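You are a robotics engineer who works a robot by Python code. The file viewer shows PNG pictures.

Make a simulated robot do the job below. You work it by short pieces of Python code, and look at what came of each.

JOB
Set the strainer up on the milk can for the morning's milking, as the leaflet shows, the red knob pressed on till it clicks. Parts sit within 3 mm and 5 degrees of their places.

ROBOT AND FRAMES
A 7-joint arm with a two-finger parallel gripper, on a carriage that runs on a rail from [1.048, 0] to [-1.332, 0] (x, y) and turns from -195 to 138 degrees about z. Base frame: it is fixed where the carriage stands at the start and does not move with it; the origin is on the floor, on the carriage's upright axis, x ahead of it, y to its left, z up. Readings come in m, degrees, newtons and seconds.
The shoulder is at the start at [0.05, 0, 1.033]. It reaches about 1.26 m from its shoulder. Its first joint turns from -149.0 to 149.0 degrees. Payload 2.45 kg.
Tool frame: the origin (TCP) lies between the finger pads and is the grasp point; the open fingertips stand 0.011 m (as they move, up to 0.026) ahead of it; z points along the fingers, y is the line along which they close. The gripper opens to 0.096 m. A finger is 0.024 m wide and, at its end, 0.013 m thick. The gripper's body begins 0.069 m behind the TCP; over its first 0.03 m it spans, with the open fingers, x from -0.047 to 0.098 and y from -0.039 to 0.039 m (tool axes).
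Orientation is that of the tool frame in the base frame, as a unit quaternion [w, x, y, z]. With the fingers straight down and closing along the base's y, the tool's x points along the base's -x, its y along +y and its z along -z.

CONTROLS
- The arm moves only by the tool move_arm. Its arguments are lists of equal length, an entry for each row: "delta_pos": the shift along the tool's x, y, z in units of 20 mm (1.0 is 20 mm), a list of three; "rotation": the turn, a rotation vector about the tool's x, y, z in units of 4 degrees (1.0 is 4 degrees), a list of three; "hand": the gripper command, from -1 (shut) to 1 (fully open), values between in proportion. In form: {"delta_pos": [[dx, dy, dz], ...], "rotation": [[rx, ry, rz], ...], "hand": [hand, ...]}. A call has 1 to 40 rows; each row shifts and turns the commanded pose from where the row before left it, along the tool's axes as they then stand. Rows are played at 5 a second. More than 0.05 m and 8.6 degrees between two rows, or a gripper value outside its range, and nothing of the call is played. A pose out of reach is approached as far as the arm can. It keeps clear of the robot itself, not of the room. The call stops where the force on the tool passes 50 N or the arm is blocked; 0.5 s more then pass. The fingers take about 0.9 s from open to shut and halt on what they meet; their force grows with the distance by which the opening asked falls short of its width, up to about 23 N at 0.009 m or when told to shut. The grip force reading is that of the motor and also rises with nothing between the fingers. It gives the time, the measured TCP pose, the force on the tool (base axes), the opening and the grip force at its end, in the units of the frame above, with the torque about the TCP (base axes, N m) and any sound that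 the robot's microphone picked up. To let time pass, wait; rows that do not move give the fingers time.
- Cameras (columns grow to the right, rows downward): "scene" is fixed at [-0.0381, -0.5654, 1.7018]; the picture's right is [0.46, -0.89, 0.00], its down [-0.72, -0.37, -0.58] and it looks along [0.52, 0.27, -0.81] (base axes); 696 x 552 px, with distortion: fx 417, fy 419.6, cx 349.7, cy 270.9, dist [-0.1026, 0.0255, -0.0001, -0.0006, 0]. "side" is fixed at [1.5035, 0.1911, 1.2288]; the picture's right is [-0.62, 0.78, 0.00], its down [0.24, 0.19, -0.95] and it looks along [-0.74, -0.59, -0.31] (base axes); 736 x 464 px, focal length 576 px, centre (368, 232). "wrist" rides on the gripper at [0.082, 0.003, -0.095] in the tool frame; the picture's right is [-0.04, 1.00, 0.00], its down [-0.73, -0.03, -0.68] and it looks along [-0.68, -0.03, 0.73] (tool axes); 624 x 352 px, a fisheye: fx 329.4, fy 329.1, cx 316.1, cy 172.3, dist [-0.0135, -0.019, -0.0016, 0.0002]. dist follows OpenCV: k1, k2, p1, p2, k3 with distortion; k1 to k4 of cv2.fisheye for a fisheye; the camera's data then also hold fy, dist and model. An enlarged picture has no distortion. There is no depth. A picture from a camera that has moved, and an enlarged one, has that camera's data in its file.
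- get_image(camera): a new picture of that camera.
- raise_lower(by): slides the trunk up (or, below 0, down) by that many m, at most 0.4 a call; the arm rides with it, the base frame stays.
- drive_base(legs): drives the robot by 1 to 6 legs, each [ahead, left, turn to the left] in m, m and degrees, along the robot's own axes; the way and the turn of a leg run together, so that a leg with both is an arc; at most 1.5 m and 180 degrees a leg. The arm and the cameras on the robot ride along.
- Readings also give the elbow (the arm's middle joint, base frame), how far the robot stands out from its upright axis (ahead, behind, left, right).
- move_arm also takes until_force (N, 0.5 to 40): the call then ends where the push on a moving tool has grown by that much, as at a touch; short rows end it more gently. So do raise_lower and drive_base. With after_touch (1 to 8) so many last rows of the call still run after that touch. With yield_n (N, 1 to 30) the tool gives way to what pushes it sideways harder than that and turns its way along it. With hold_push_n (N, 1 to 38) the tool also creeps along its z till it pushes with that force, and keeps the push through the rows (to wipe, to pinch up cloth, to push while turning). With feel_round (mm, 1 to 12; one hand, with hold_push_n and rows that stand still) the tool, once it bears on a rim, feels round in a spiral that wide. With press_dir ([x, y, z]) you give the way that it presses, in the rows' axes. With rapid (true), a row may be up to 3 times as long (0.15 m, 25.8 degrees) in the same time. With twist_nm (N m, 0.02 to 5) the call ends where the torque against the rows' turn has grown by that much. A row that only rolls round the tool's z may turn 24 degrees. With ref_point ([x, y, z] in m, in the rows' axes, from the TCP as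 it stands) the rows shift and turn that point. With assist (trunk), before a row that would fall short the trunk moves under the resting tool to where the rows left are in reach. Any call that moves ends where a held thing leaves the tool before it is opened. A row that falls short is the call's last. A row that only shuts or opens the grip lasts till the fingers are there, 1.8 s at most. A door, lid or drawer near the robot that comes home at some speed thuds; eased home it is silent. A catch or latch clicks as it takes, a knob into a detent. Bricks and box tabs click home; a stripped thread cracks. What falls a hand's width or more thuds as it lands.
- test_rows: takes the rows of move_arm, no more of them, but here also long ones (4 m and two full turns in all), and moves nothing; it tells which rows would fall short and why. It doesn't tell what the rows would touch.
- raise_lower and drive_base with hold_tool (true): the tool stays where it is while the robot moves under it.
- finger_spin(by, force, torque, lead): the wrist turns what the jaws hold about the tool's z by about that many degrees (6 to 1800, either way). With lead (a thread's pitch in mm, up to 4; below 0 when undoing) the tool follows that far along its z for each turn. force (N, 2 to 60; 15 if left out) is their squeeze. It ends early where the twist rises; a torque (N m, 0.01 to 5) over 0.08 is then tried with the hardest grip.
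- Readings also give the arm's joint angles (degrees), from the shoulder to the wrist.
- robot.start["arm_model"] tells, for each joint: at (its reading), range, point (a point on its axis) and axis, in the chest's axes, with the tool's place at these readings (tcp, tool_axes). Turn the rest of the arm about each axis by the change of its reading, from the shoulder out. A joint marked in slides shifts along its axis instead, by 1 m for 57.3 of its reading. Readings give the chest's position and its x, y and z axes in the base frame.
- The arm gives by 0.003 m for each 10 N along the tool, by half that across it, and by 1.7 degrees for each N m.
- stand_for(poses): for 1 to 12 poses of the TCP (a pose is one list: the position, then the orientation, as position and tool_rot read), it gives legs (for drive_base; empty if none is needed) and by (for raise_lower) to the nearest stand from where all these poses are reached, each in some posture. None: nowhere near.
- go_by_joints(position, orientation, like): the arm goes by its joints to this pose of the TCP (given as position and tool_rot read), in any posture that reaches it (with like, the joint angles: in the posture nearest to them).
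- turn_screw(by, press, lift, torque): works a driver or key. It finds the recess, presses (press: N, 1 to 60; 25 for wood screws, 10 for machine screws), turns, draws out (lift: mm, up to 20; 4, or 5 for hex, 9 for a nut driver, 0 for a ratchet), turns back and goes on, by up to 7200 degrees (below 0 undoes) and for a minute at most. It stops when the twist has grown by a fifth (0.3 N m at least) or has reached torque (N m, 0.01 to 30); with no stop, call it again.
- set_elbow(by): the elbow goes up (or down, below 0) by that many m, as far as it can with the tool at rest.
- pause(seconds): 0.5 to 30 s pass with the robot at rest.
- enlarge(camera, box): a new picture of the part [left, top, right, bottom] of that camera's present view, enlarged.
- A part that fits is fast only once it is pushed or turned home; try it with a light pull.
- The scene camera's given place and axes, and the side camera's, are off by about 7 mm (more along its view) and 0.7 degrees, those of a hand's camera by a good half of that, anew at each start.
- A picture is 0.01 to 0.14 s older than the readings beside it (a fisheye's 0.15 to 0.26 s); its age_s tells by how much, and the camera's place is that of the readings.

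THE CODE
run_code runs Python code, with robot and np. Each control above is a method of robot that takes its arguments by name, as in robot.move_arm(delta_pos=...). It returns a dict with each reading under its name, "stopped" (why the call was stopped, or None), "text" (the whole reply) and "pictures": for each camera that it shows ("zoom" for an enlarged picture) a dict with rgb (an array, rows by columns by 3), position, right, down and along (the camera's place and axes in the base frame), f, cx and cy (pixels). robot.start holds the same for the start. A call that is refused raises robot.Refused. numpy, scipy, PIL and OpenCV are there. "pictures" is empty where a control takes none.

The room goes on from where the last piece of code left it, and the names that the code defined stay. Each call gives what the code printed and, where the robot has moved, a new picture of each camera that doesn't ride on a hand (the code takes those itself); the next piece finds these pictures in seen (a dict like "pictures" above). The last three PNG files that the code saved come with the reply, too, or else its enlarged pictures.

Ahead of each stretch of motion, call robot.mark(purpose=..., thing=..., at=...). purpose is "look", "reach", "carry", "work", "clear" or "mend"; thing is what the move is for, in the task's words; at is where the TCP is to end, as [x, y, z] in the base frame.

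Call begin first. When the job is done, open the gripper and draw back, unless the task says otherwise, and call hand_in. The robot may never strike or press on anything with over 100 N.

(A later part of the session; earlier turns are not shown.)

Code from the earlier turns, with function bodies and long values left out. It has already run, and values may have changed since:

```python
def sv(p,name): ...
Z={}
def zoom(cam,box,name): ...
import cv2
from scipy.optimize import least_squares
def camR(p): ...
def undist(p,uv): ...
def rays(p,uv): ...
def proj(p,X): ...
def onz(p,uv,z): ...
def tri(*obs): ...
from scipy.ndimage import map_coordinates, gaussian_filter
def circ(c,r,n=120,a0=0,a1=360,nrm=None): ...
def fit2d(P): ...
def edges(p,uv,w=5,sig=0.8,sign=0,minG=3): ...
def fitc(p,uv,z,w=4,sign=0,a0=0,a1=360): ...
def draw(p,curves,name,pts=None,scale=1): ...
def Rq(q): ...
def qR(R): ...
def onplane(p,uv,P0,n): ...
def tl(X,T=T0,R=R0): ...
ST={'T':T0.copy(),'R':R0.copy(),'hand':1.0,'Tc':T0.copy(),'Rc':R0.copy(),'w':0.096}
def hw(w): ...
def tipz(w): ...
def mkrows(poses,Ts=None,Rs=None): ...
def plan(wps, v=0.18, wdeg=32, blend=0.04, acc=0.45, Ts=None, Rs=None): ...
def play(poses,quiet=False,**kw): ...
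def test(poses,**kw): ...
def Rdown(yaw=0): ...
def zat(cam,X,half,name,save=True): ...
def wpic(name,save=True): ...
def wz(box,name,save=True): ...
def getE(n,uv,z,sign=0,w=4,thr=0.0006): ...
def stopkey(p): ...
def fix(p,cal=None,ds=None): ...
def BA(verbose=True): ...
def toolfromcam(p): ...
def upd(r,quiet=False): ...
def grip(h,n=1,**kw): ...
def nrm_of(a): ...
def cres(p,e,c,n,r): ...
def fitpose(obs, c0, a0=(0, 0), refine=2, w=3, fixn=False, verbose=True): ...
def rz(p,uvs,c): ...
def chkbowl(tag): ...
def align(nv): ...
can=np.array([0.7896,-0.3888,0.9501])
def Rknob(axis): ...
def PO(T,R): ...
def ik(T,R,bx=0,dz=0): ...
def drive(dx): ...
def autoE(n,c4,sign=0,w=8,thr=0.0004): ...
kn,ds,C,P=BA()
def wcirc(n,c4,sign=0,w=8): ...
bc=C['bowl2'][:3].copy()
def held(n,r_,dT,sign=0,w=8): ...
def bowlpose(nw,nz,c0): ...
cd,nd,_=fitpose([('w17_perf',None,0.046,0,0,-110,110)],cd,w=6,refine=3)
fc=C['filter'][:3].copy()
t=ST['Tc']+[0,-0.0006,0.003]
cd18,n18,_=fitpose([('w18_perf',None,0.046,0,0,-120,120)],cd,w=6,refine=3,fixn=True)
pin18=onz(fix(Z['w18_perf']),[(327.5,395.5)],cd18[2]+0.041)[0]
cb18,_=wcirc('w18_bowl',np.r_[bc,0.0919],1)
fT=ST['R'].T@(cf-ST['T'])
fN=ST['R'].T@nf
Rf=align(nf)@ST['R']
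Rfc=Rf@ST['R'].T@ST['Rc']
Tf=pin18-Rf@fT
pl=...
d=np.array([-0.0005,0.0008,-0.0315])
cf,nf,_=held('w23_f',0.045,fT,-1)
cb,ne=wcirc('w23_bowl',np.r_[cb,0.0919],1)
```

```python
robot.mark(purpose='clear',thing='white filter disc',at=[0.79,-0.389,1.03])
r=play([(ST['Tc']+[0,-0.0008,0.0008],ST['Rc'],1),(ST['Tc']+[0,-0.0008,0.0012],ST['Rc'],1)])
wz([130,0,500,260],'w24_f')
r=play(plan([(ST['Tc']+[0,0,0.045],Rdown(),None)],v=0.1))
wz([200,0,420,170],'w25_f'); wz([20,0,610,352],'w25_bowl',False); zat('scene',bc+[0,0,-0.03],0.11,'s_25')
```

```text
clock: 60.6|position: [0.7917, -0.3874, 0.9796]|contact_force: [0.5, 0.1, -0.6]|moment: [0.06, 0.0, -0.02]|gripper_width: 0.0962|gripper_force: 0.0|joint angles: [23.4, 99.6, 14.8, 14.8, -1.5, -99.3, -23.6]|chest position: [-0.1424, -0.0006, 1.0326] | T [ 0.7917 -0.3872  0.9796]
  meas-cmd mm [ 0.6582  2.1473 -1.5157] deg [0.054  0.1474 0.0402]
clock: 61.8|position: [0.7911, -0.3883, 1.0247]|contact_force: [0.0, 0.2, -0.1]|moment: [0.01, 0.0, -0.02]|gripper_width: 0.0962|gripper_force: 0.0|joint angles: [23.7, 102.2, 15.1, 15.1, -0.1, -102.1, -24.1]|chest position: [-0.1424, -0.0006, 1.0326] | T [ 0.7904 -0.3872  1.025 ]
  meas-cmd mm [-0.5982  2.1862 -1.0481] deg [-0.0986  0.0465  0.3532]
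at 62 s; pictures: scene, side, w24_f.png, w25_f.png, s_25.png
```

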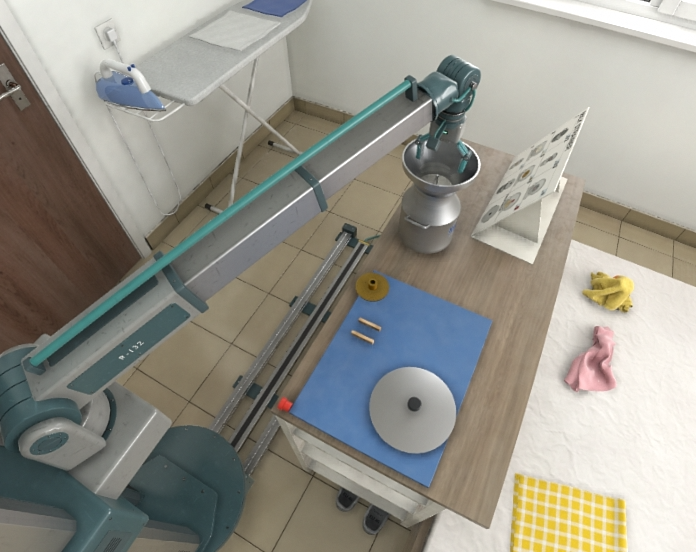

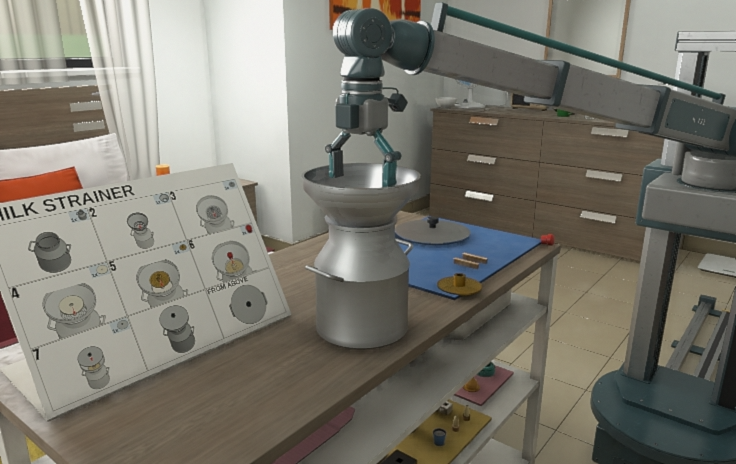

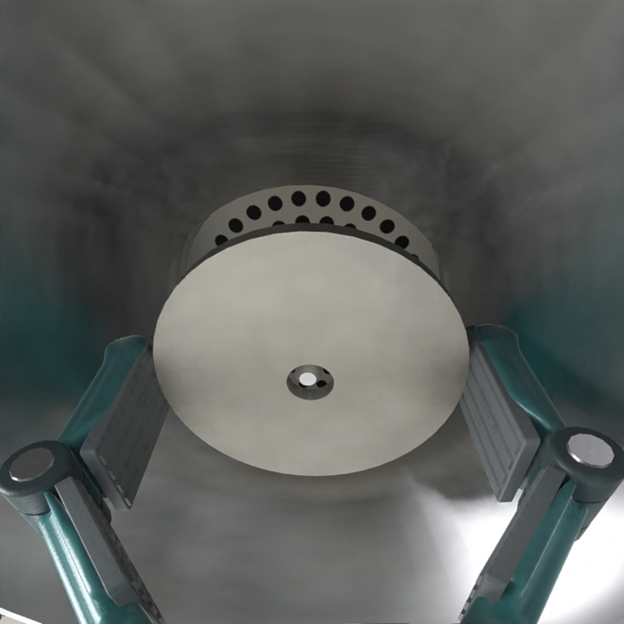

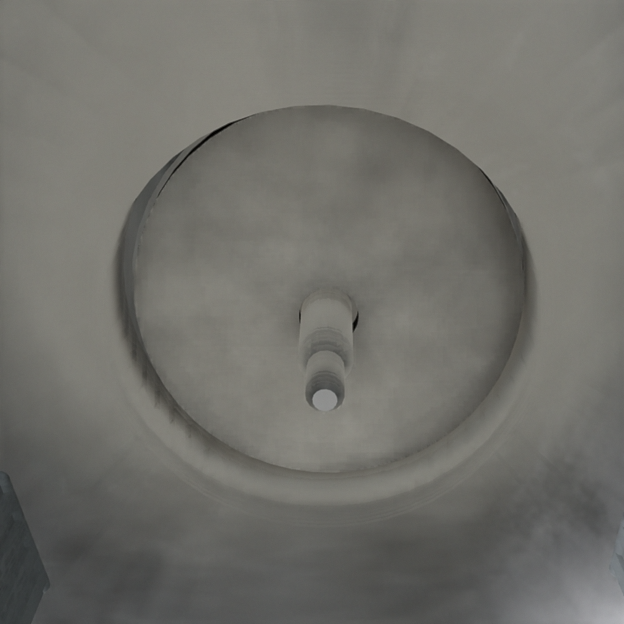

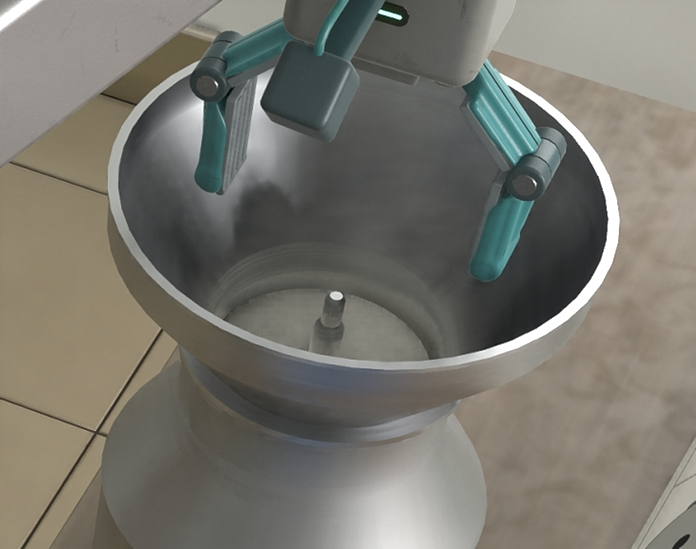

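```python
cb25,_=wcirc('w25_bowl',np.r_[bc,0.0919],1)
c25,n25,_=fitpose([('w25_f',[(134,270),(145,215),(185,160),(150,360),(215,440),(330,473),(440,437),(505,355),(524,270),(505,200)],0.045,0,0,-130,130)],cb25+[0,0,-0.088],w=3,refine=2)
pin25=onz(fix(Z['w25_f']),[(325,399.5)],cb25[2]-0.0519)[0]
print('filter-bowl',c25-cb25,'pin-bowl',pin25-cb25,'pin',pin25)
zat('side',can+[0,0,0.03],0.085,'d_25',False)
print(fitpose([('s_25',None,0.096,0,-1),('s_25',None,0.0919,0,1),('d_25',None,0.096,0,0)],bc,w=4,refine=2)[0]-bc)
assert abs(c25[2]-cb25[2]+0.088)<0.003
hb=C['bhole'][:3].copy()
robot.mark(purpose='reach',thing='brass disc',at=[hb[0],hb[1],0.792])
pl=plan([([0.79,-0.389,1.085],Rdown(),hw(0.085)),([0.64,-0.357,1.085],None,hw(0.06)),([hb[0],hb[1],0.95],None,hw(0.048)),([hb[0],hb[1],0.825],None,None)],v=0.2); test(pl)
r=play(pl)
wz([200,0,420,170],'w26_b'); zat('side',hb+[0,0,0.01],0.05,'d_26')
ch,ne=wcirc('w26_b',np.r_[C['brass'][:3],0.045],0); print(ch,ne,ch-ST['T'])
```

```text
w25_bowl 1.0254 [ 0.7922 -0.388   0.0934] 0.00012 81
c [ 0.7918 -0.3866  0.9391] n [ 0.0016 -0.0098  1.    ] tilt 0.57 res mm [(108, 0.05)]
filter-bowl [ 0.001   0.0015 -0.0877] pin-bowl [ 0.0013  0.001  -0.0519] pin [ 0.7921 -0.3871  0.9749]
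c [ 0.7905 -0.3893  1.0254] n [-0.0005  0.0002  1.    ] tilt 0.03 res mm [(99, 0.07), (100, 0.06), (70, 0.05)]
[0.     0.0002 0.    ]
15 rows: every row is in reach
clock: 65.4|position: [0.5389, -0.3371, 0.825]|contact_force: [0.0, -0.7, -0.2]|moment: [0.01, -0.02, 0.03]|gripper_width: 0.0471|gripper_force: 0.1|joint angles: [28.1, 90.8, 7.3, 7.3, 0.0, -90.9, -28.4]|chest position: [-0.1424, -0.0006, 1.0326] | T [ 0.5389 -0.3352  0.8267]
  meas-cmd mm [-0.2795  0.12    1.7365] deg [0.0141 0.1133 0.3676]
w26_b 0.7606 [ 0.5404 -0.3345  0.0453] 4e-05 102
[ 0.5397 -0.3345  0.7617] 102 [ 0.0008  0.0008 -0.065 ]
at 65 s; pictures: scene, side, w26_b.png, d_26.png
```

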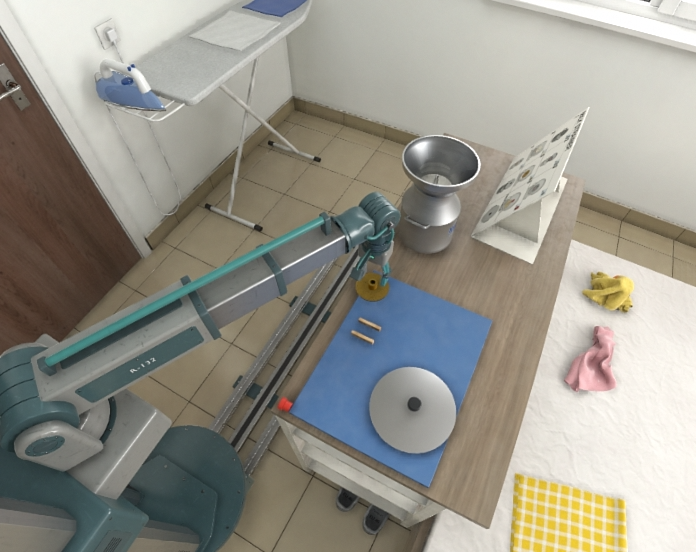

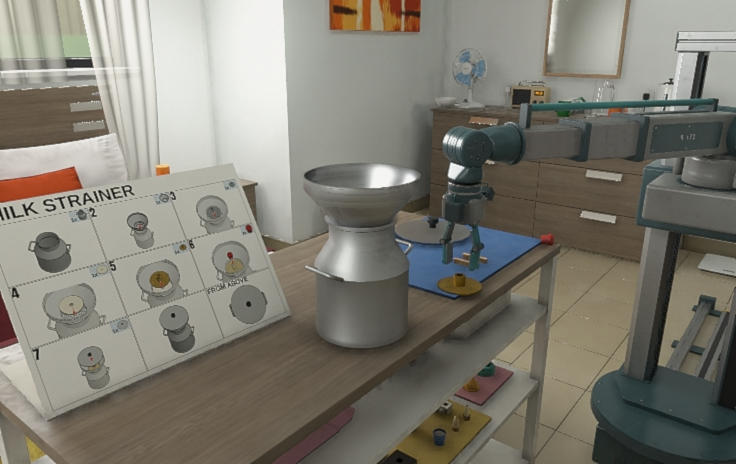

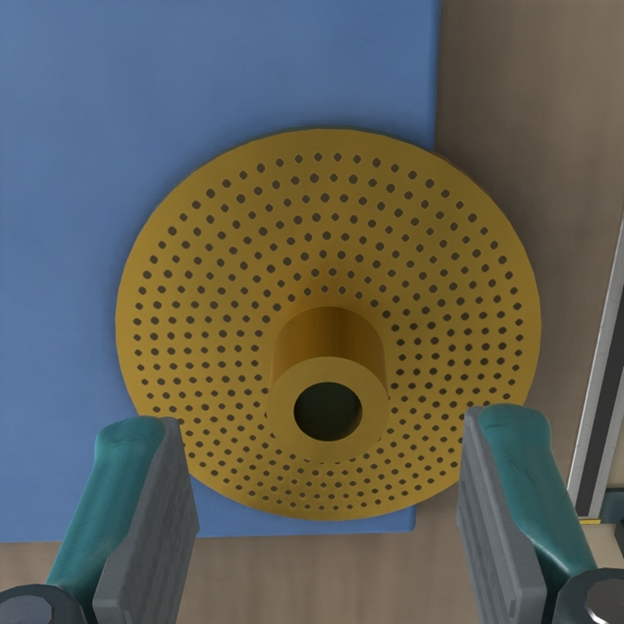

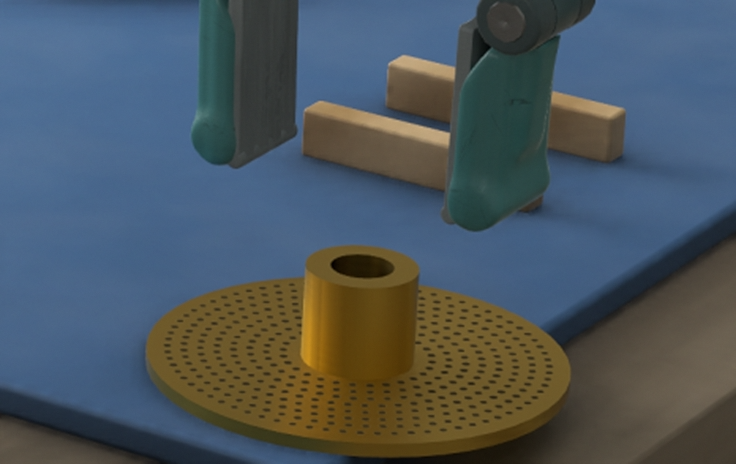

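```python
d=ch+[0,0,0.0325]-ST['T']
r=play(plan([(ST['Tc']+d*[1,1,0.3],None,None),(ST['Tc']+d,None,hw(0.042))],v=0.05,blend=0.005))
wz([200,20,420,200],'w27_b',False)
ch,ne=wcirc('w27_b',np.r_[ch,0.045]); print(ch,ne,ch-ST['T'])
if ne>50 and np.linalg.norm((ch-ST['T'])[:2])<0.002:
    r=play([(ST['Tc'],ST['Rc'],hw(0.03)),(ST['Tc'],ST['Rc'],-1)])
    wz([200,20,420,200],'w28_b'); zat('side',hb,0.05,'d_28')
    ch,nh,_=fitpose([('w28_b',None,0.045,0,0),('w28_b',None,0.0067,0.021,1)],ch,w=6,refine=3); hT=ST['R'].T@(ch-ST['T']); hN=ST['R'].T@nh; print(hT,hN)
```

```text
clock: 66.8|position: [0.5388, -0.3355, 0.793]|contact_force: [0.2, 0.8, 0.8]|moment: [0.01, -0.01, -0.02]|gripper_width: 0.0419|gripper_force: 0.2|joint angles: [27.9, 88.2, 7.3, 7.3, 0.0, -88.3, -28.3]|chest position: [-0.1424, -0.0006, 1.0326] | T [ 0.5404 -0.3352  0.7937]
  meas-cmd mm [ 0.4162 -0.588   1.2495] deg [0.14   0.1089 0.265 ]
w27_b 0.7617 [ 0.5397 -0.3358  0.0448] 7e-05 101
[ 0.5401 -0.3358  0.7612] 101 [-0.0004 -0.0007 -0.0326]
clock: 67.8|position: [0.5389, -0.3355, 0.7929]|contact_force: [-0.3, -0.2, -0.4]|mean force: [0.14, 0.06, -0.09]|moment: [-0.01, 0.02, 0.01]|gripper_width: 0.0239|gripper_force: 22.9|joint angles: [27.9, 88.2, 7.3, 7.3, 0.0, -88.3, -28.3]|chest position: [-0.1424, -0.0006, 1.0326] | T [ 0.5405 -0.3353  0.7936]
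  meas-cmd mm [ 0.5266 -0.6769  1.1582] deg [0.1468 0.1026 0.2649]
c [ 0.5403 -0.335   0.7617] n [-0.0037 -0.004   1.    ] tilt 0.31 res mm [(103, 0.03), (120, 0.01)]
[0.0002 0.0002 0.0319] [ 0.0055 -0.0014 -1.    ]
at 68 s; pictures: scene, side, w28_b.png, d_28.png
```

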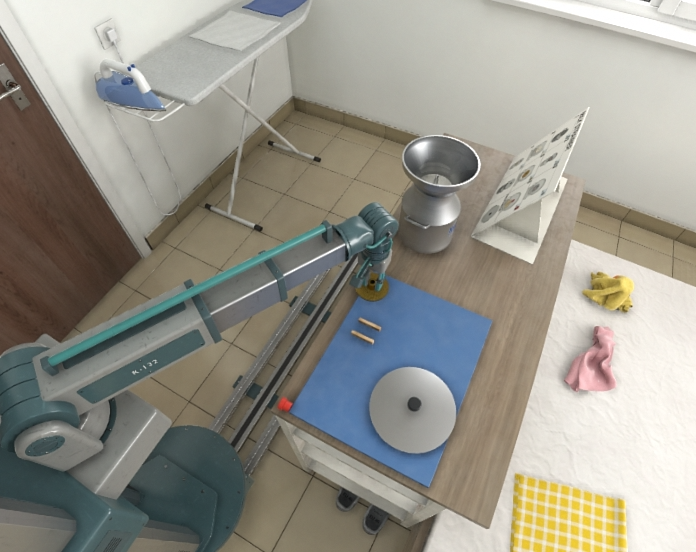

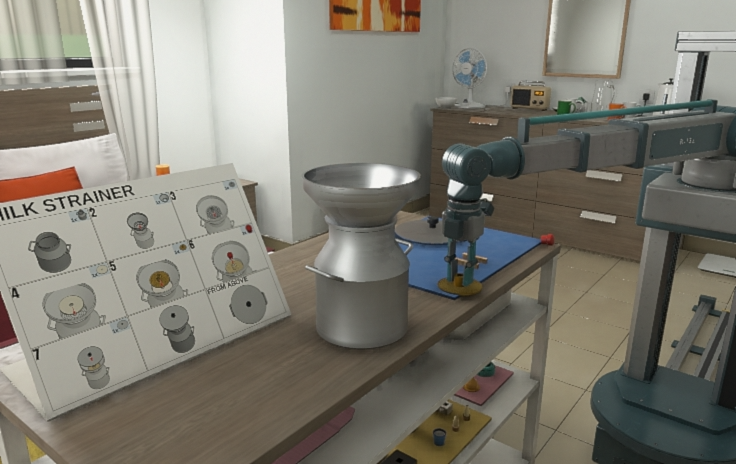

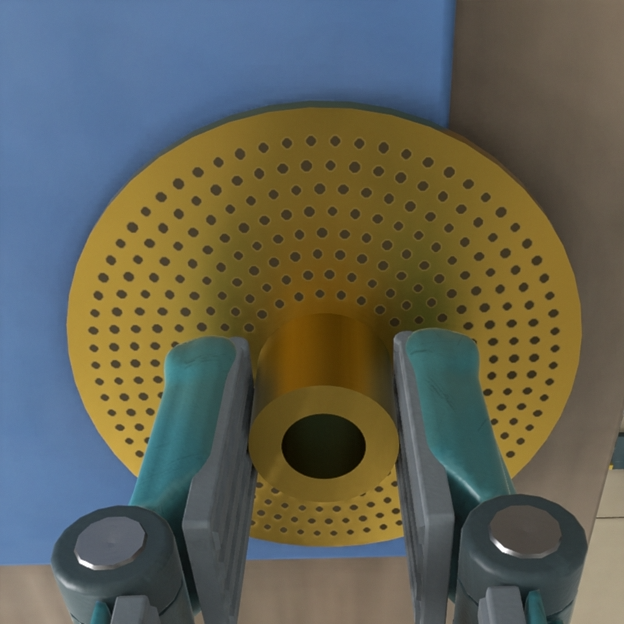

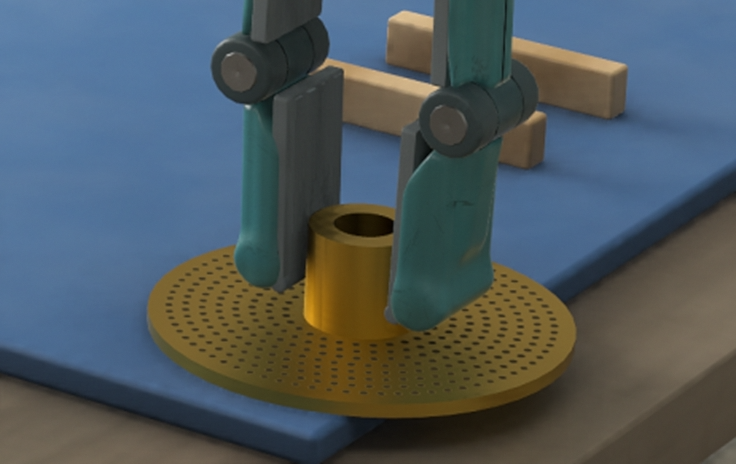

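```python
pinb=np.array([0.00125,0.00095,-0.0519]); pinp=np.array([0.7917,-0.388,0.9737])
Rh=align(nh)@ST['R']; Rhc=Rh@ST['R'].T@ST['Rc']
Th=pinp-Rh@hT
robot.mark(purpose='carry',thing='brass disc',at=(Th+[0,0,-0.033]).tolist())
pl=plan([(ST['Tc']+[0,0,0.09],None,None),([0.60,-0.35,1.10],Rhc,None),([Th[0],Th[1],1.10],None,None),(Th+[0,0,0.013],None,None)],v=0.2,acc=0.4,blend=0.04); test(pl)
r=play(pl)
def chkbrass(k):
    wz([200,20,420,200],f'w{k}_b'); wz([20,0,610,352],f'w{k}_bowl',False); zat('scene',bc+[0,0,-0.03],0.09,f's_{k}')
    ng=ST['R']@hN
    ch,nh,_=fitpose([(f'w{k}_b',None,0.045,0,0),(f'w{k}_b',None,0.0067,0.021,1)],ST['T']+ST['R']@hT,(-ng[1],ng[0]),w=4,refine=3)
    cb,ne=wcirc(f'w{k}_bowl',np.r_[bc,0.0919],1,w=12); print('bowl',cb,ne,'brass-pin',ch-cb-pinb); return ch,nh,cb
ch,nh,cb=chkbrass(29)
```

```text
18 rows: every row is in reach
clock: 71.9|position: [0.7935, -0.3897, 1.0174]|contact_force: [0.0, -0.3, -0.1]|moment: [-0.02, -0.02, -0.01]|gripper_width: 0.0239|gripper_force: 23.6|joint angles: [23.6, 101.7, 15.2, 15.2, -0.4, -102.0, -24.1]|chest position: [-0.1424, -0.0006, 1.0326] | T [ 0.7919 -0.3887  1.0172]
  meas-cmd mm [-0.2173 -0.5941 -1.4503] deg [0.0395 0.29   0.2763]
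c [ 0.7914 -0.3887  0.9852] n [0.0025 0.0018 1.    ] tilt 0.17 res mm [(104, 0.03), (120, 0.0)]
w29_bowl 1.0254 [ 0.7866 -0.3885  0.089 ] 6e-05 98
bowl [ 0.7892 -0.3886  1.0227] 98 brass-pin [ 0.001  -0.001   0.0144]
at 72 s; pictures: scene, side, w29_b.png, s_29.png
```

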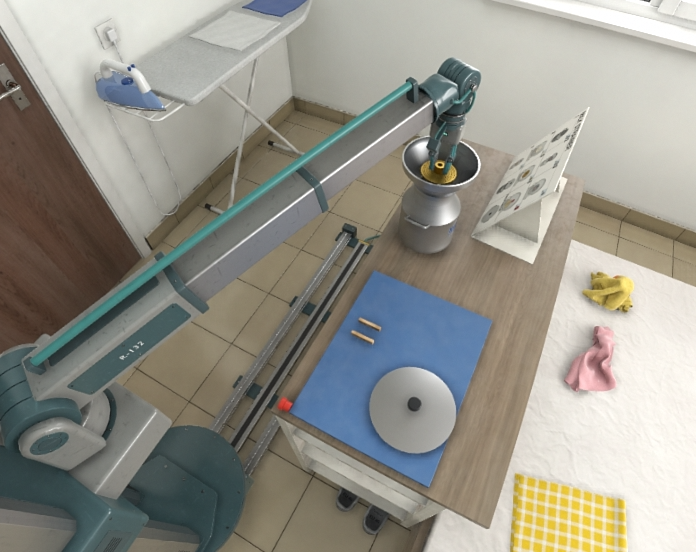

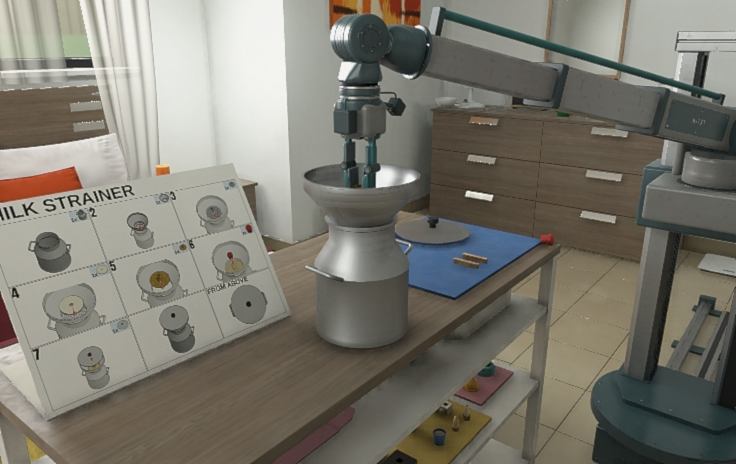

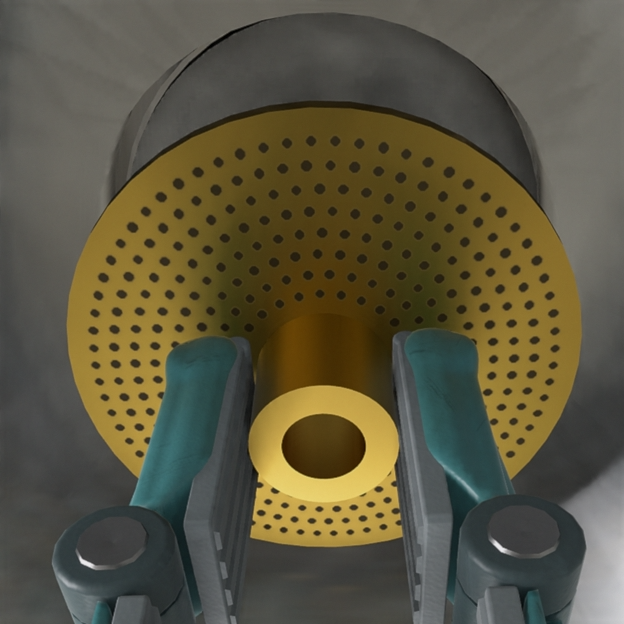

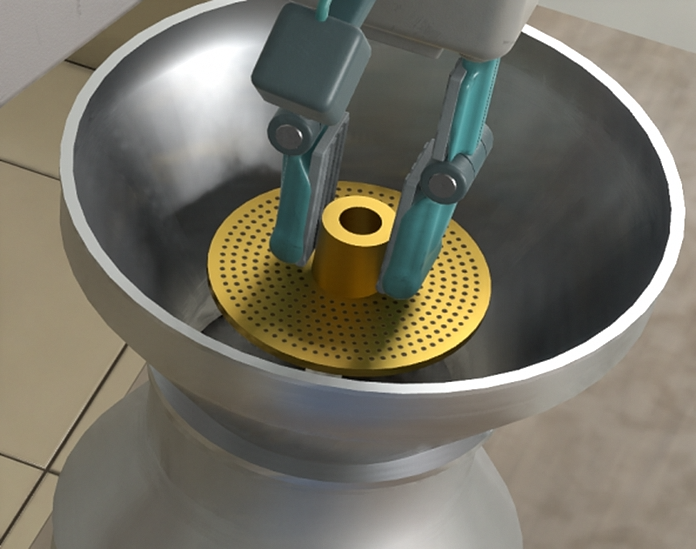

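```python
e=ch-cb-pinb; d=np.r_[-e[:2],-0.021]
r=play(plan([(ST['Tc']+d*[1,1,0.3],None,None),(ST['Tc']+d,None,None)],v=0.02,blend=0.003),until_force=3)
ch,nh,cb=chkbrass(30); e=ch-cb-pinb
if not r['stopped'] and np.linalg.norm(e[:2])<0.0012:
    d=np.r_[-e[:2]*0.7,-(e[2]+0.0328+0.003)]
    r=play(plan([(ST['Tc']+d*[1,1,0.15],None,None),(ST['Tc']+d,None,None)],v=0.018,blend=0.002),until_force=3)
    ch,nh,cb=chkbrass(31)
```

```text
clock: 73.6|position: [0.7921, -0.3856, 0.996]|contact_force: [-0.9, 0.0, -1.2]|moment: [0.02, -0.02, -0.01]|gripper_width: 0.0239|gripper_force: 22.8|joint angles: [23.5, 100.6, 15.0, 15.0, -0.4, -100.9, -23.9]|chest position: [-0.1424, -0.0006, 1.0326] | T [ 0.7919 -0.3854  0.9964]
  meas-cmd mm [ 0.78    1.7477 -1.23  ] deg [0.036  0.2758 0.2202]
c [ 0.7915 -0.3853  0.9644] n [0.0027 0.0013 1.    ] tilt 0.17 res mm [(106, 0.04), (120, 0.0)]
w30_bowl 1.0254 [ 0.7874 -0.3884  0.0889] 5e-05 97
bowl [ 0.7901 -0.3887  1.0233] 97 brass-pin [ 0.0001  0.0024 -0.0069]
at 74 s; pictures: scene, side, w30_b.png, s_30.png
```

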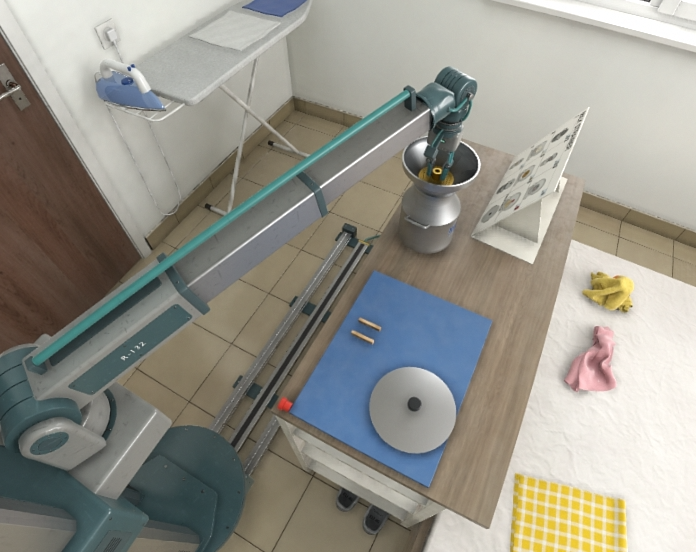

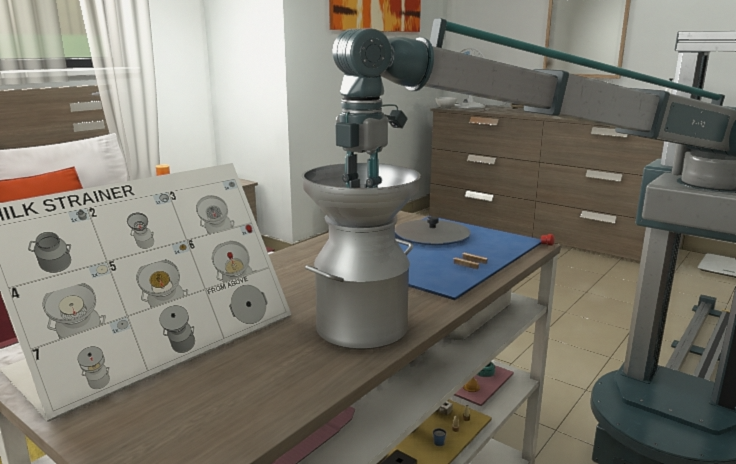

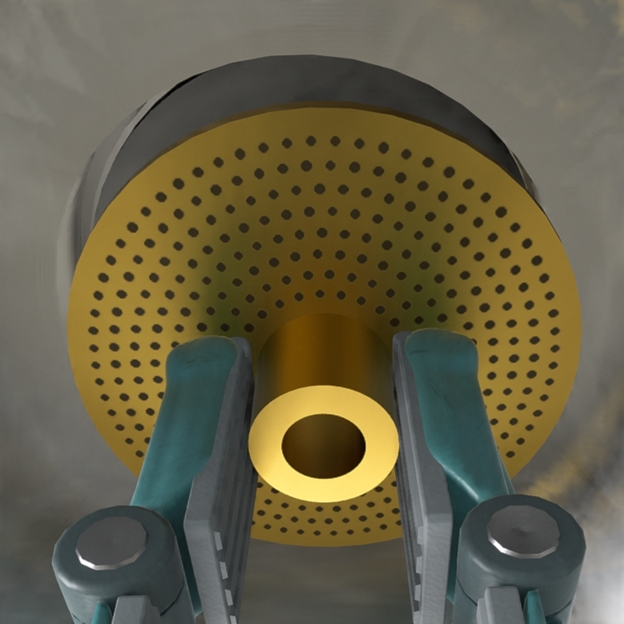

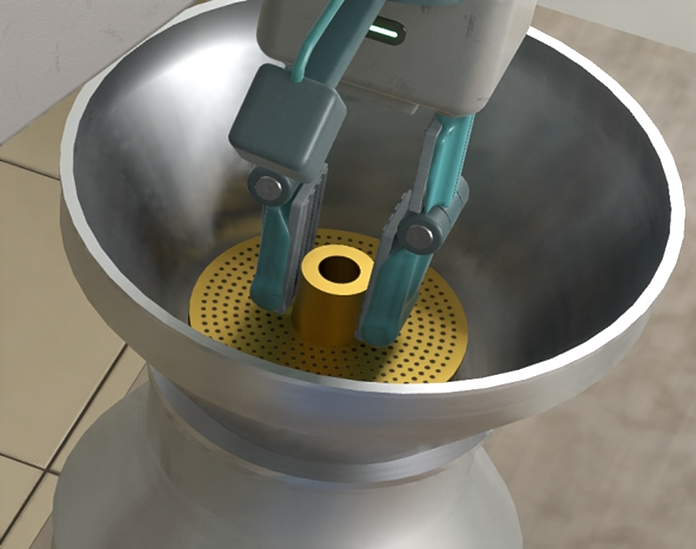

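```python
d=np.r_[0,-0.0019,-(e[2]+0.0328+0.003)]
r=play(plan([(ST['Tc']+d*[1,1,0.05],None,None),(ST['Tc']+d,None,None)],v=0.014,blend=0.001),until_force=3)
ch,nh,cb=chkbrass(31)
```

```text
clock: 76.6|position: [0.7902, -0.3881, 0.9715]|contact_force: [0.6, -0.1, 0.3]|moment: [0.05, -0.05, -0.04]|gripper_width: 0.0239|gripper_force: 23.0|joint angles: [23.6, 99.2, 14.9, 14.9, -0.3, -99.5, -24.0]|chest position: [-0.1424, -0.0006, 1.0325]|stopped in row 11: the force on the tool changed by as much as was asked; the commanded pose now lies on the row's line, as far along as the tool got | T [ 0.7916 -0.3875  0.9727]
STOPPED stopped in row 11: the force on the tool changed by as much as was asked; the commanded pose now lies on the row's line, as far along as the tool got
  meas-cmd mm [0. 0. 0.] deg [0. 0. 0.]
c [ 0.7912 -0.3873  0.9408] n [-0.0022 -0.0024  1.    ] tilt 0.19 res mm [(85, 0.05), (107, 0.01)]
w31_bowl 1.0254 [ 0.7914 -0.3886  0.0925] 0.00014 71
bowl [ 0.7908 -0.3887  1.0256] 71 brass-pin [-0.0009  0.0004 -0.033 ]
at 77 s; pictures: scene, side, w31_b.png, s_31.png
```

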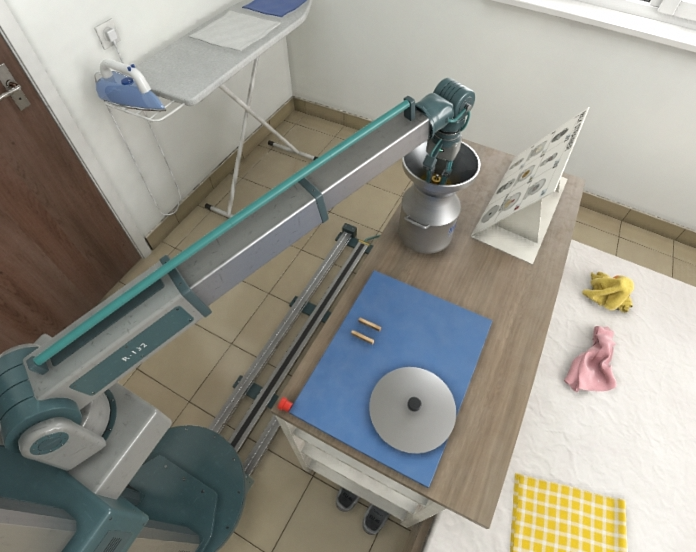

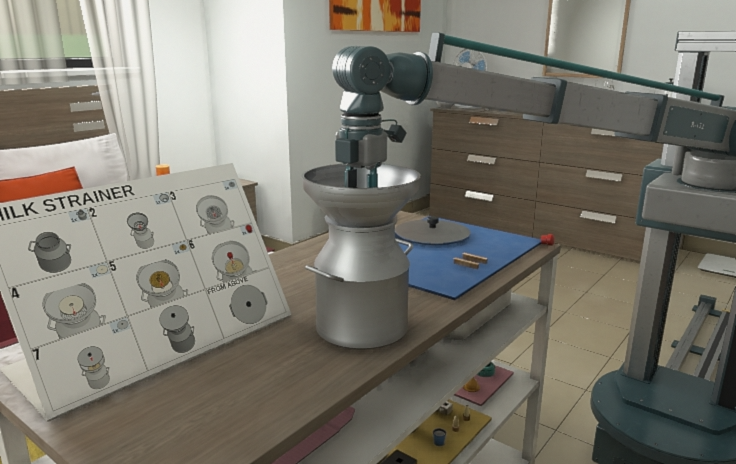

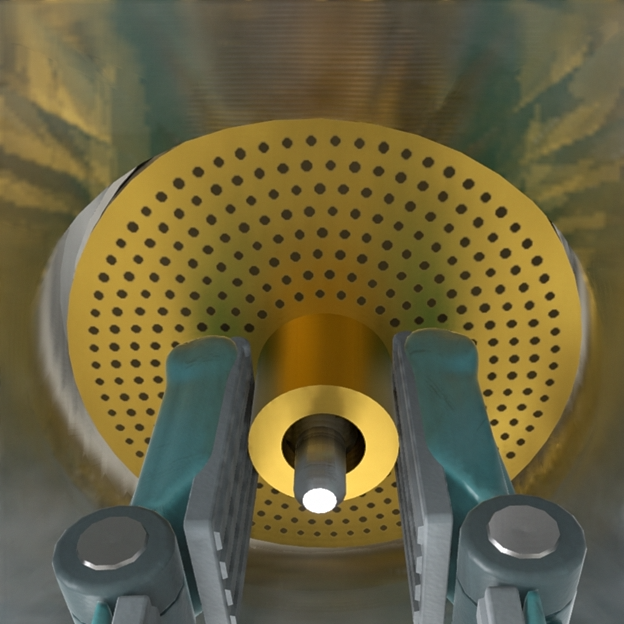

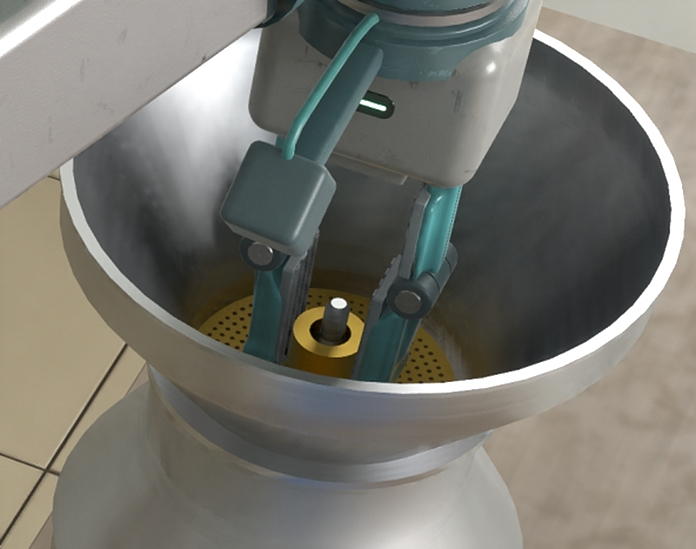

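```python
robot.mark(purpose='clear',thing='brass disc',at=[0.75,-0.37,1.085])
r=grip(hw(0.046))
r=play(plan([(ST['Tc']+[0,0,0.11],Rdown(),hw(0.054)),([0.74,-0.36,1.088],None,None)],v=0.15,blend=0.02))
wz([150,30,400,220],'w32_b'); wz([20,0,610,352],'w32_bowl',False)
k0=np.array([0.1595,-0.30,0.763])
zat('scene',k0,0.05,'s_k'); zat('side',k0,0.05,'d_k')
def redpts(p):
    im=p['rgb'].astype(float); s=(im[...,0]-im[...,1])/(im[...,0]+im[...,1]+10); s=gaussian_filter(s,0.7)
    thr=0.5*(np.median(s[s>0.3])+0.05)
    m=(cv2.resize(s,None,fx=2,fy=2,interpolation=cv2.INTER_LINEAR)>thr).astype(np.uint8)
    cs,_=cv2.findContours(m,cv2.RETR_EXTERNAL,cv2.CHAIN_APPROX_NONE); cn=max(cs,key=cv2.contourArea)[:,0,:]
    return (cn+.5)/2-.5
ang=np.radians(np.arange(0,360,4)); DIRS=np.c_[np.cos(ang),np.sin(ang)]
def kmodel(top,ax,dim,n=90):
    R1,L1,R2,L,b=dim
    return [circ(top+ax*s,r_,n=n,nrm=ax) for s,r_ in((0,R1-b),(0.3*b,R1-0.3*b),(b,R1),(L1,R1),(L,R2))]
def kax_of(a): return np.array([np.sin(a[0])*np.cos(a[1]),-np.cos(a[0])*np.cos(a[1]),-np.sin(a[1])])
def fitknob(names,x0,fixdim=False):
    ps=[fix(Z[n]) for n in names]; sup=[(redpts(p)@DIRS.T).max(0) for p in ps]
    def f(x):
        M=np.vstack(kmodel(x[:3],kax_of(x[3:5]),x[5:]))
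        return np.concatenate([((proj(p,M)@DIRS.T).max(0)-s)/p['f']*np.linalg.norm(x[:3]-p['position']) for p,s in zip(ps,sup)]+[(x[5:]-x0[5:])*(30 if fixdim else 0.1)])
    s=least_squares(f,x0,x_scale=[1e-3]*3+[.03]*2+[1e-3]*5,loss='soft_l1',f_scale=0.0002)
    print('top',s.x[:3],'ang',np.degrees(s.x[3:5]),'dim',s.x[5:],'rms mm',1000*np.sqrt((s.fun**2).mean())); return s.x
kx=fitknob(['s_k','d_k'],np.array([0.1585,-0.2881,0.7643,0.07,0.17,0.015,0.011,0.012,0.026,0.002]))
kx0=fitknob(['s_knob','d_knob'],kx)
draw(fix(Z['s_k']),kmodel(kx[:3],kax_of(kx[3:5]),kx[5:],40),'a.png'); draw(fix(Z['d_k']),kmodel(kx[:3],kax_of(kx[3:5]),kx[5:],40),'b.png')
```

```text
clock: 77.3|position: [0.7901, -0.3881, 0.9715]|contact_force: [0.5, -0.7, -0.1]|mean force: [0.14, -0.07, 0.09]|moment: [0.02, 0.0, -0.01]|gripper_width: 0.0462|gripper_force: 0.1|joint angles: [23.6, 99.2, 14.9, 14.9, -0.3, -99.5, -24.0]|chest position: [-0.1424, -0.0006, 1.0326] | T [ 0.7916 -0.3875  0.9727]
  meas-cmd mm [-0.0034  0.0047 -0.003 ] deg [ 0.0029  0.002  -0.0001]
clock: 79.4|position: [0.7404, -0.3606, 1.0848]|contact_force: [0.0, 0.1, 0.2]|moment: [0.0, 0.0, -0.01]|gripper_width: 0.0542|gripper_force: 0.0|joint angles: [23.4, 106.6, 13.9, 13.9, 0.0, -106.4, -23.3]|chest position: [-0.1424, -0.0006, 1.0326] | T [ 0.7403 -0.3611  1.086 ]
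  meas-cmd mm [ 0.2584 -1.0895 -2.0382] deg [-0.0373 -0.0417 -0.2275]
top [ 0.16   -0.2881  0.7646] ang [ 3.1078 10.1097] dim [0.014  0.0099 0.0109 0.0261 0.0022] rms mm 0.2300745182993992
top [ 0.1599 -0.2881  0.7648] ang [ 3.2229 10.629 ] dim [0.0138 0.0103 0.0108 0.0262 0.0019] rms mm 0.09443495756909347
at 79 s; pictures: scene, side, d_k.png, a.png, b.png
```

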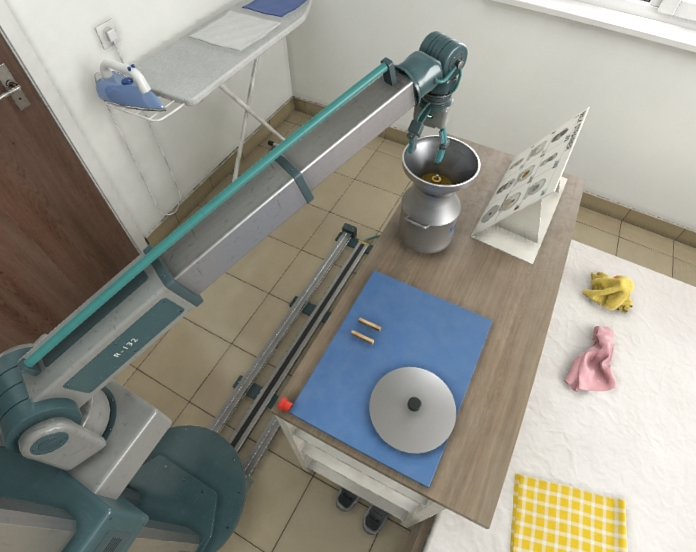

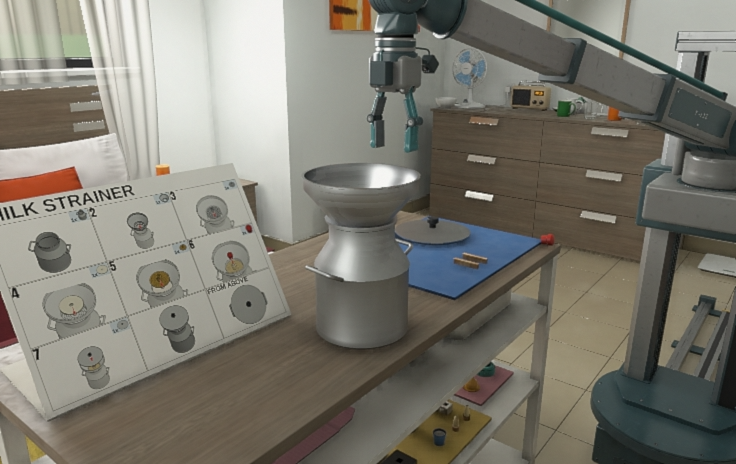

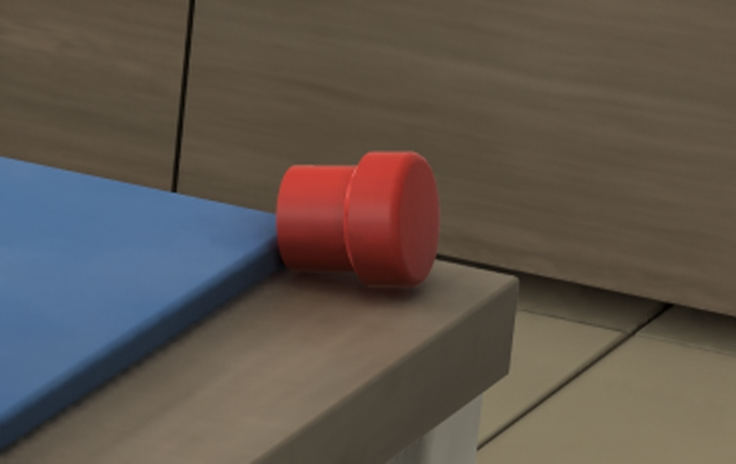

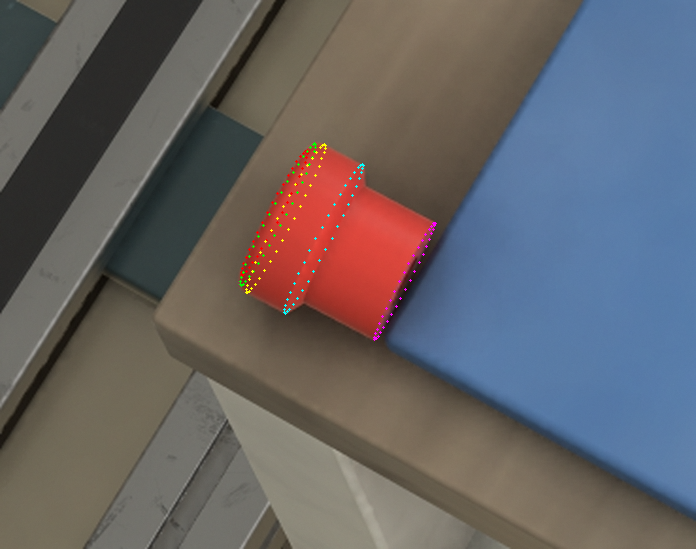

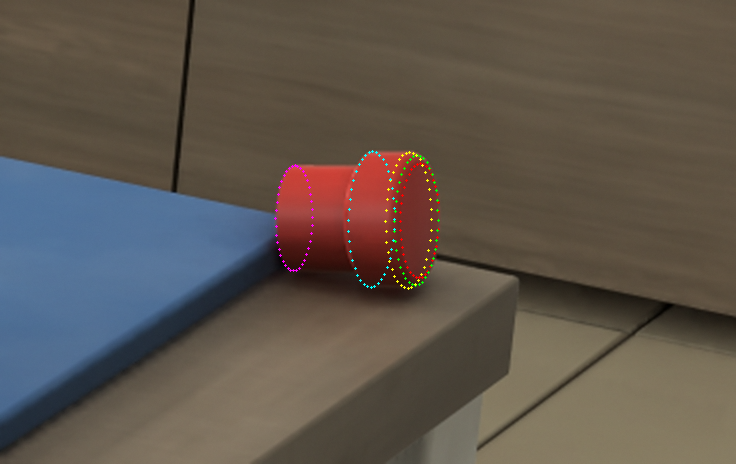

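```python
kdim=np.array([0.014,0.010,0.011,0.026,0.002]); kx=np.r_[kx0[:5],kdim]
kax=kax_of(kx[3:5]); Rk=Rknob(kax); Tk=kx[:3]-kax*0.011+Rk[:,0]*0.003; print(Tk)
robot.mark(purpose='reach',thing='red knob',at=Tk.tolist())
drive(-0.25)
pre=Tk-kax*0.035
pl=plan([([0.19,-0.225,0.86],Rk,hw(0.052)),(Tk-kax*0.065,None,None),(pre,None,None)],v=0.16,wdeg=38,blend=0.04); test(pl)
bx=ST['r']['chest position'][0]
for P_,Q_,h in pl[::2]: print(P_,ik(P_,Q_,bx))
```

```text
[ 0.1593 -0.2779  0.7698]
clock: 81.4|position: [0.4914, -0.3576, 1.0854]|contact_force: [0.3, 0.0, 1.4]|moment: [0.01, -0.02, 0.01]|gripper_width: 0.0542|gripper_force: 0.0|joint angles: [23.4, 106.6, 13.9, 13.9, 0.1, -106.5, -23.3]|chest position: [-0.392, -0.0002, 1.0326] | T [ 0.4912 -0.3585  1.0852]
['robot x, y, heading: [-0.3952, -0.0035, 0.0]']
21 rows: every row is in reach
[ 0.4858 -0.3561  1.0812] [  23.   106.3   13.8   -1.4 -106.8  -24.7]
[ 0.4505 -0.3405  1.0547] [  20.5  105.    12.8  -11.7 -108.2  -34.2]
[ 0.4116 -0.3233  1.0257] [  17.5  102.9   11.5  -23.2 -108.   -44.2]
[ 0.3728 -0.3061  0.9967] [  14.5  100.2   10.   -34.3 -106.   -53.5]
[ 0.334  -0.2888  0.9677] [  11.4   96.8    8.4  -44.9 -102.5  -61.4]
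[ 0.2952 -0.2716  0.9386] [  8.4  92.5   6.7 -54.9 -97.9 -67.9]
[ 0.2564 -0.2544  0.9096] [  5.6  87.2   5.  -64.4 -92.6 -72.7]
[ 0.2176 -0.2372  0.8806] [  3.   80.9   3.3 -73.9 -87.  -75.7]
[ 0.1834 -0.2231  0.8421] [  1.2  73.6   2.2 -81.  -82.9 -74.6]
[ 0.1584 -0.2167  0.7873] [  0.5  67.2   2.  -81.6 -82.5 -68.1]
[ 0.1574 -0.2435  0.7763] [  3.6  66.1   2.1 -82.9 -79.5 -67.4]
at 81 s; pictures: scene, side
```

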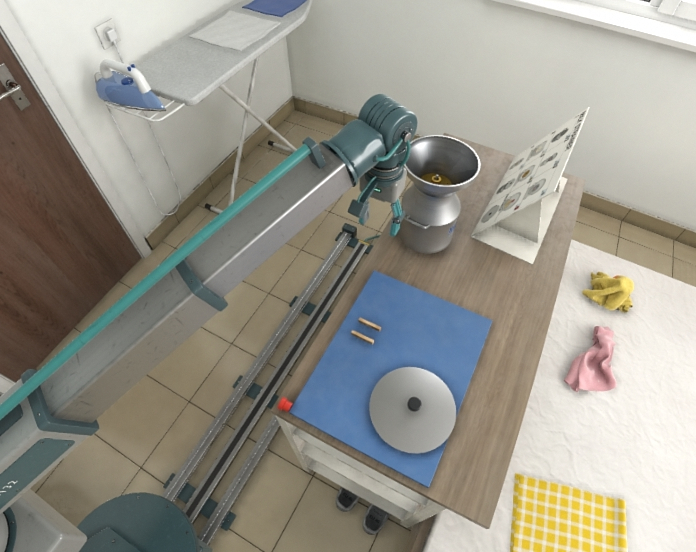

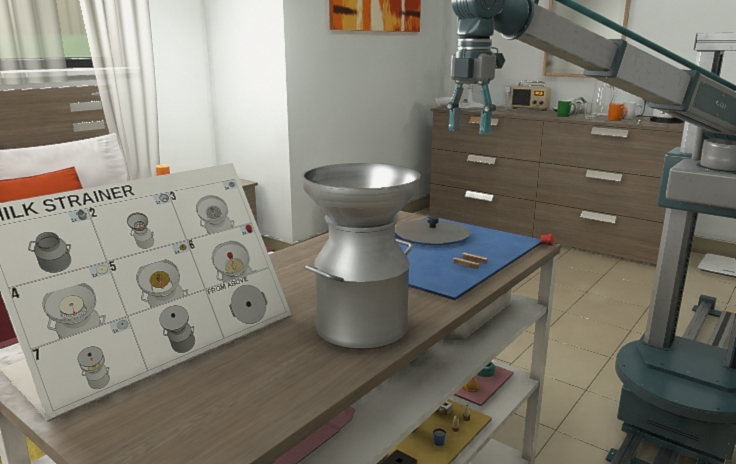

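```python
r=play(pl)
wz([200,20,420,200],'w33_k'); zat('scene',k0+[0,0.02,0],0.05,'s_33'); zat('side',k0+[0,0.02,0],0.05,'d_33')
kw=fitknob(['w33_k'],kx,True); kf=fitknob(['s_33','d_33'],kx,True)
print('in tool: wrist',ST['R'].T@(kw[:3]-ST['T']),ST['R'].T@kax_of(kw[3:5]),'fixed',ST['R'].T@(kf[:3]-ST['T']))
```

```text
clock: 86.3|position: [0.1553, -0.244, 0.7761]|contact_force: [0.1, -0.3, -0.9]|moment: [-0.03, 0.0, -0.03]|gripper_width: 0.0542|gripper_force: 0.1|joint angles: [3.9, 66.1, 2.1, 2.1, -83.0, -79.4, -67.5]|chest position: [-0.3925, -0.0002, 1.0326] | T [ 0.1558 -0.2451  0.7773]
  meas-cmd mm [-1.6461 -1.5635  1.0663] deg [-0.2432 -0.0227  0.024 ]
top [ 0.1602 -0.2913  0.7647] ang [ 2.9379 10.8163] dim [0.014 0.01  0.011 0.026 0.002] rms mm 0.18626097608198766
top [ 0.16   -0.2881  0.7649] ang [ 3.247 10.718] dim [0.014 0.01  0.011 0.026 0.002] rms mm 0.18348642690248435
in tool: wrist [-0.0041 -0.0018  0.0479] [-0.0075  0.0053  1.    ] fixed [-0.0045 -0.0018  0.0447]
at 86 s; pictures: scene, side, w33_k.png, s_33.png, d_33.png
```

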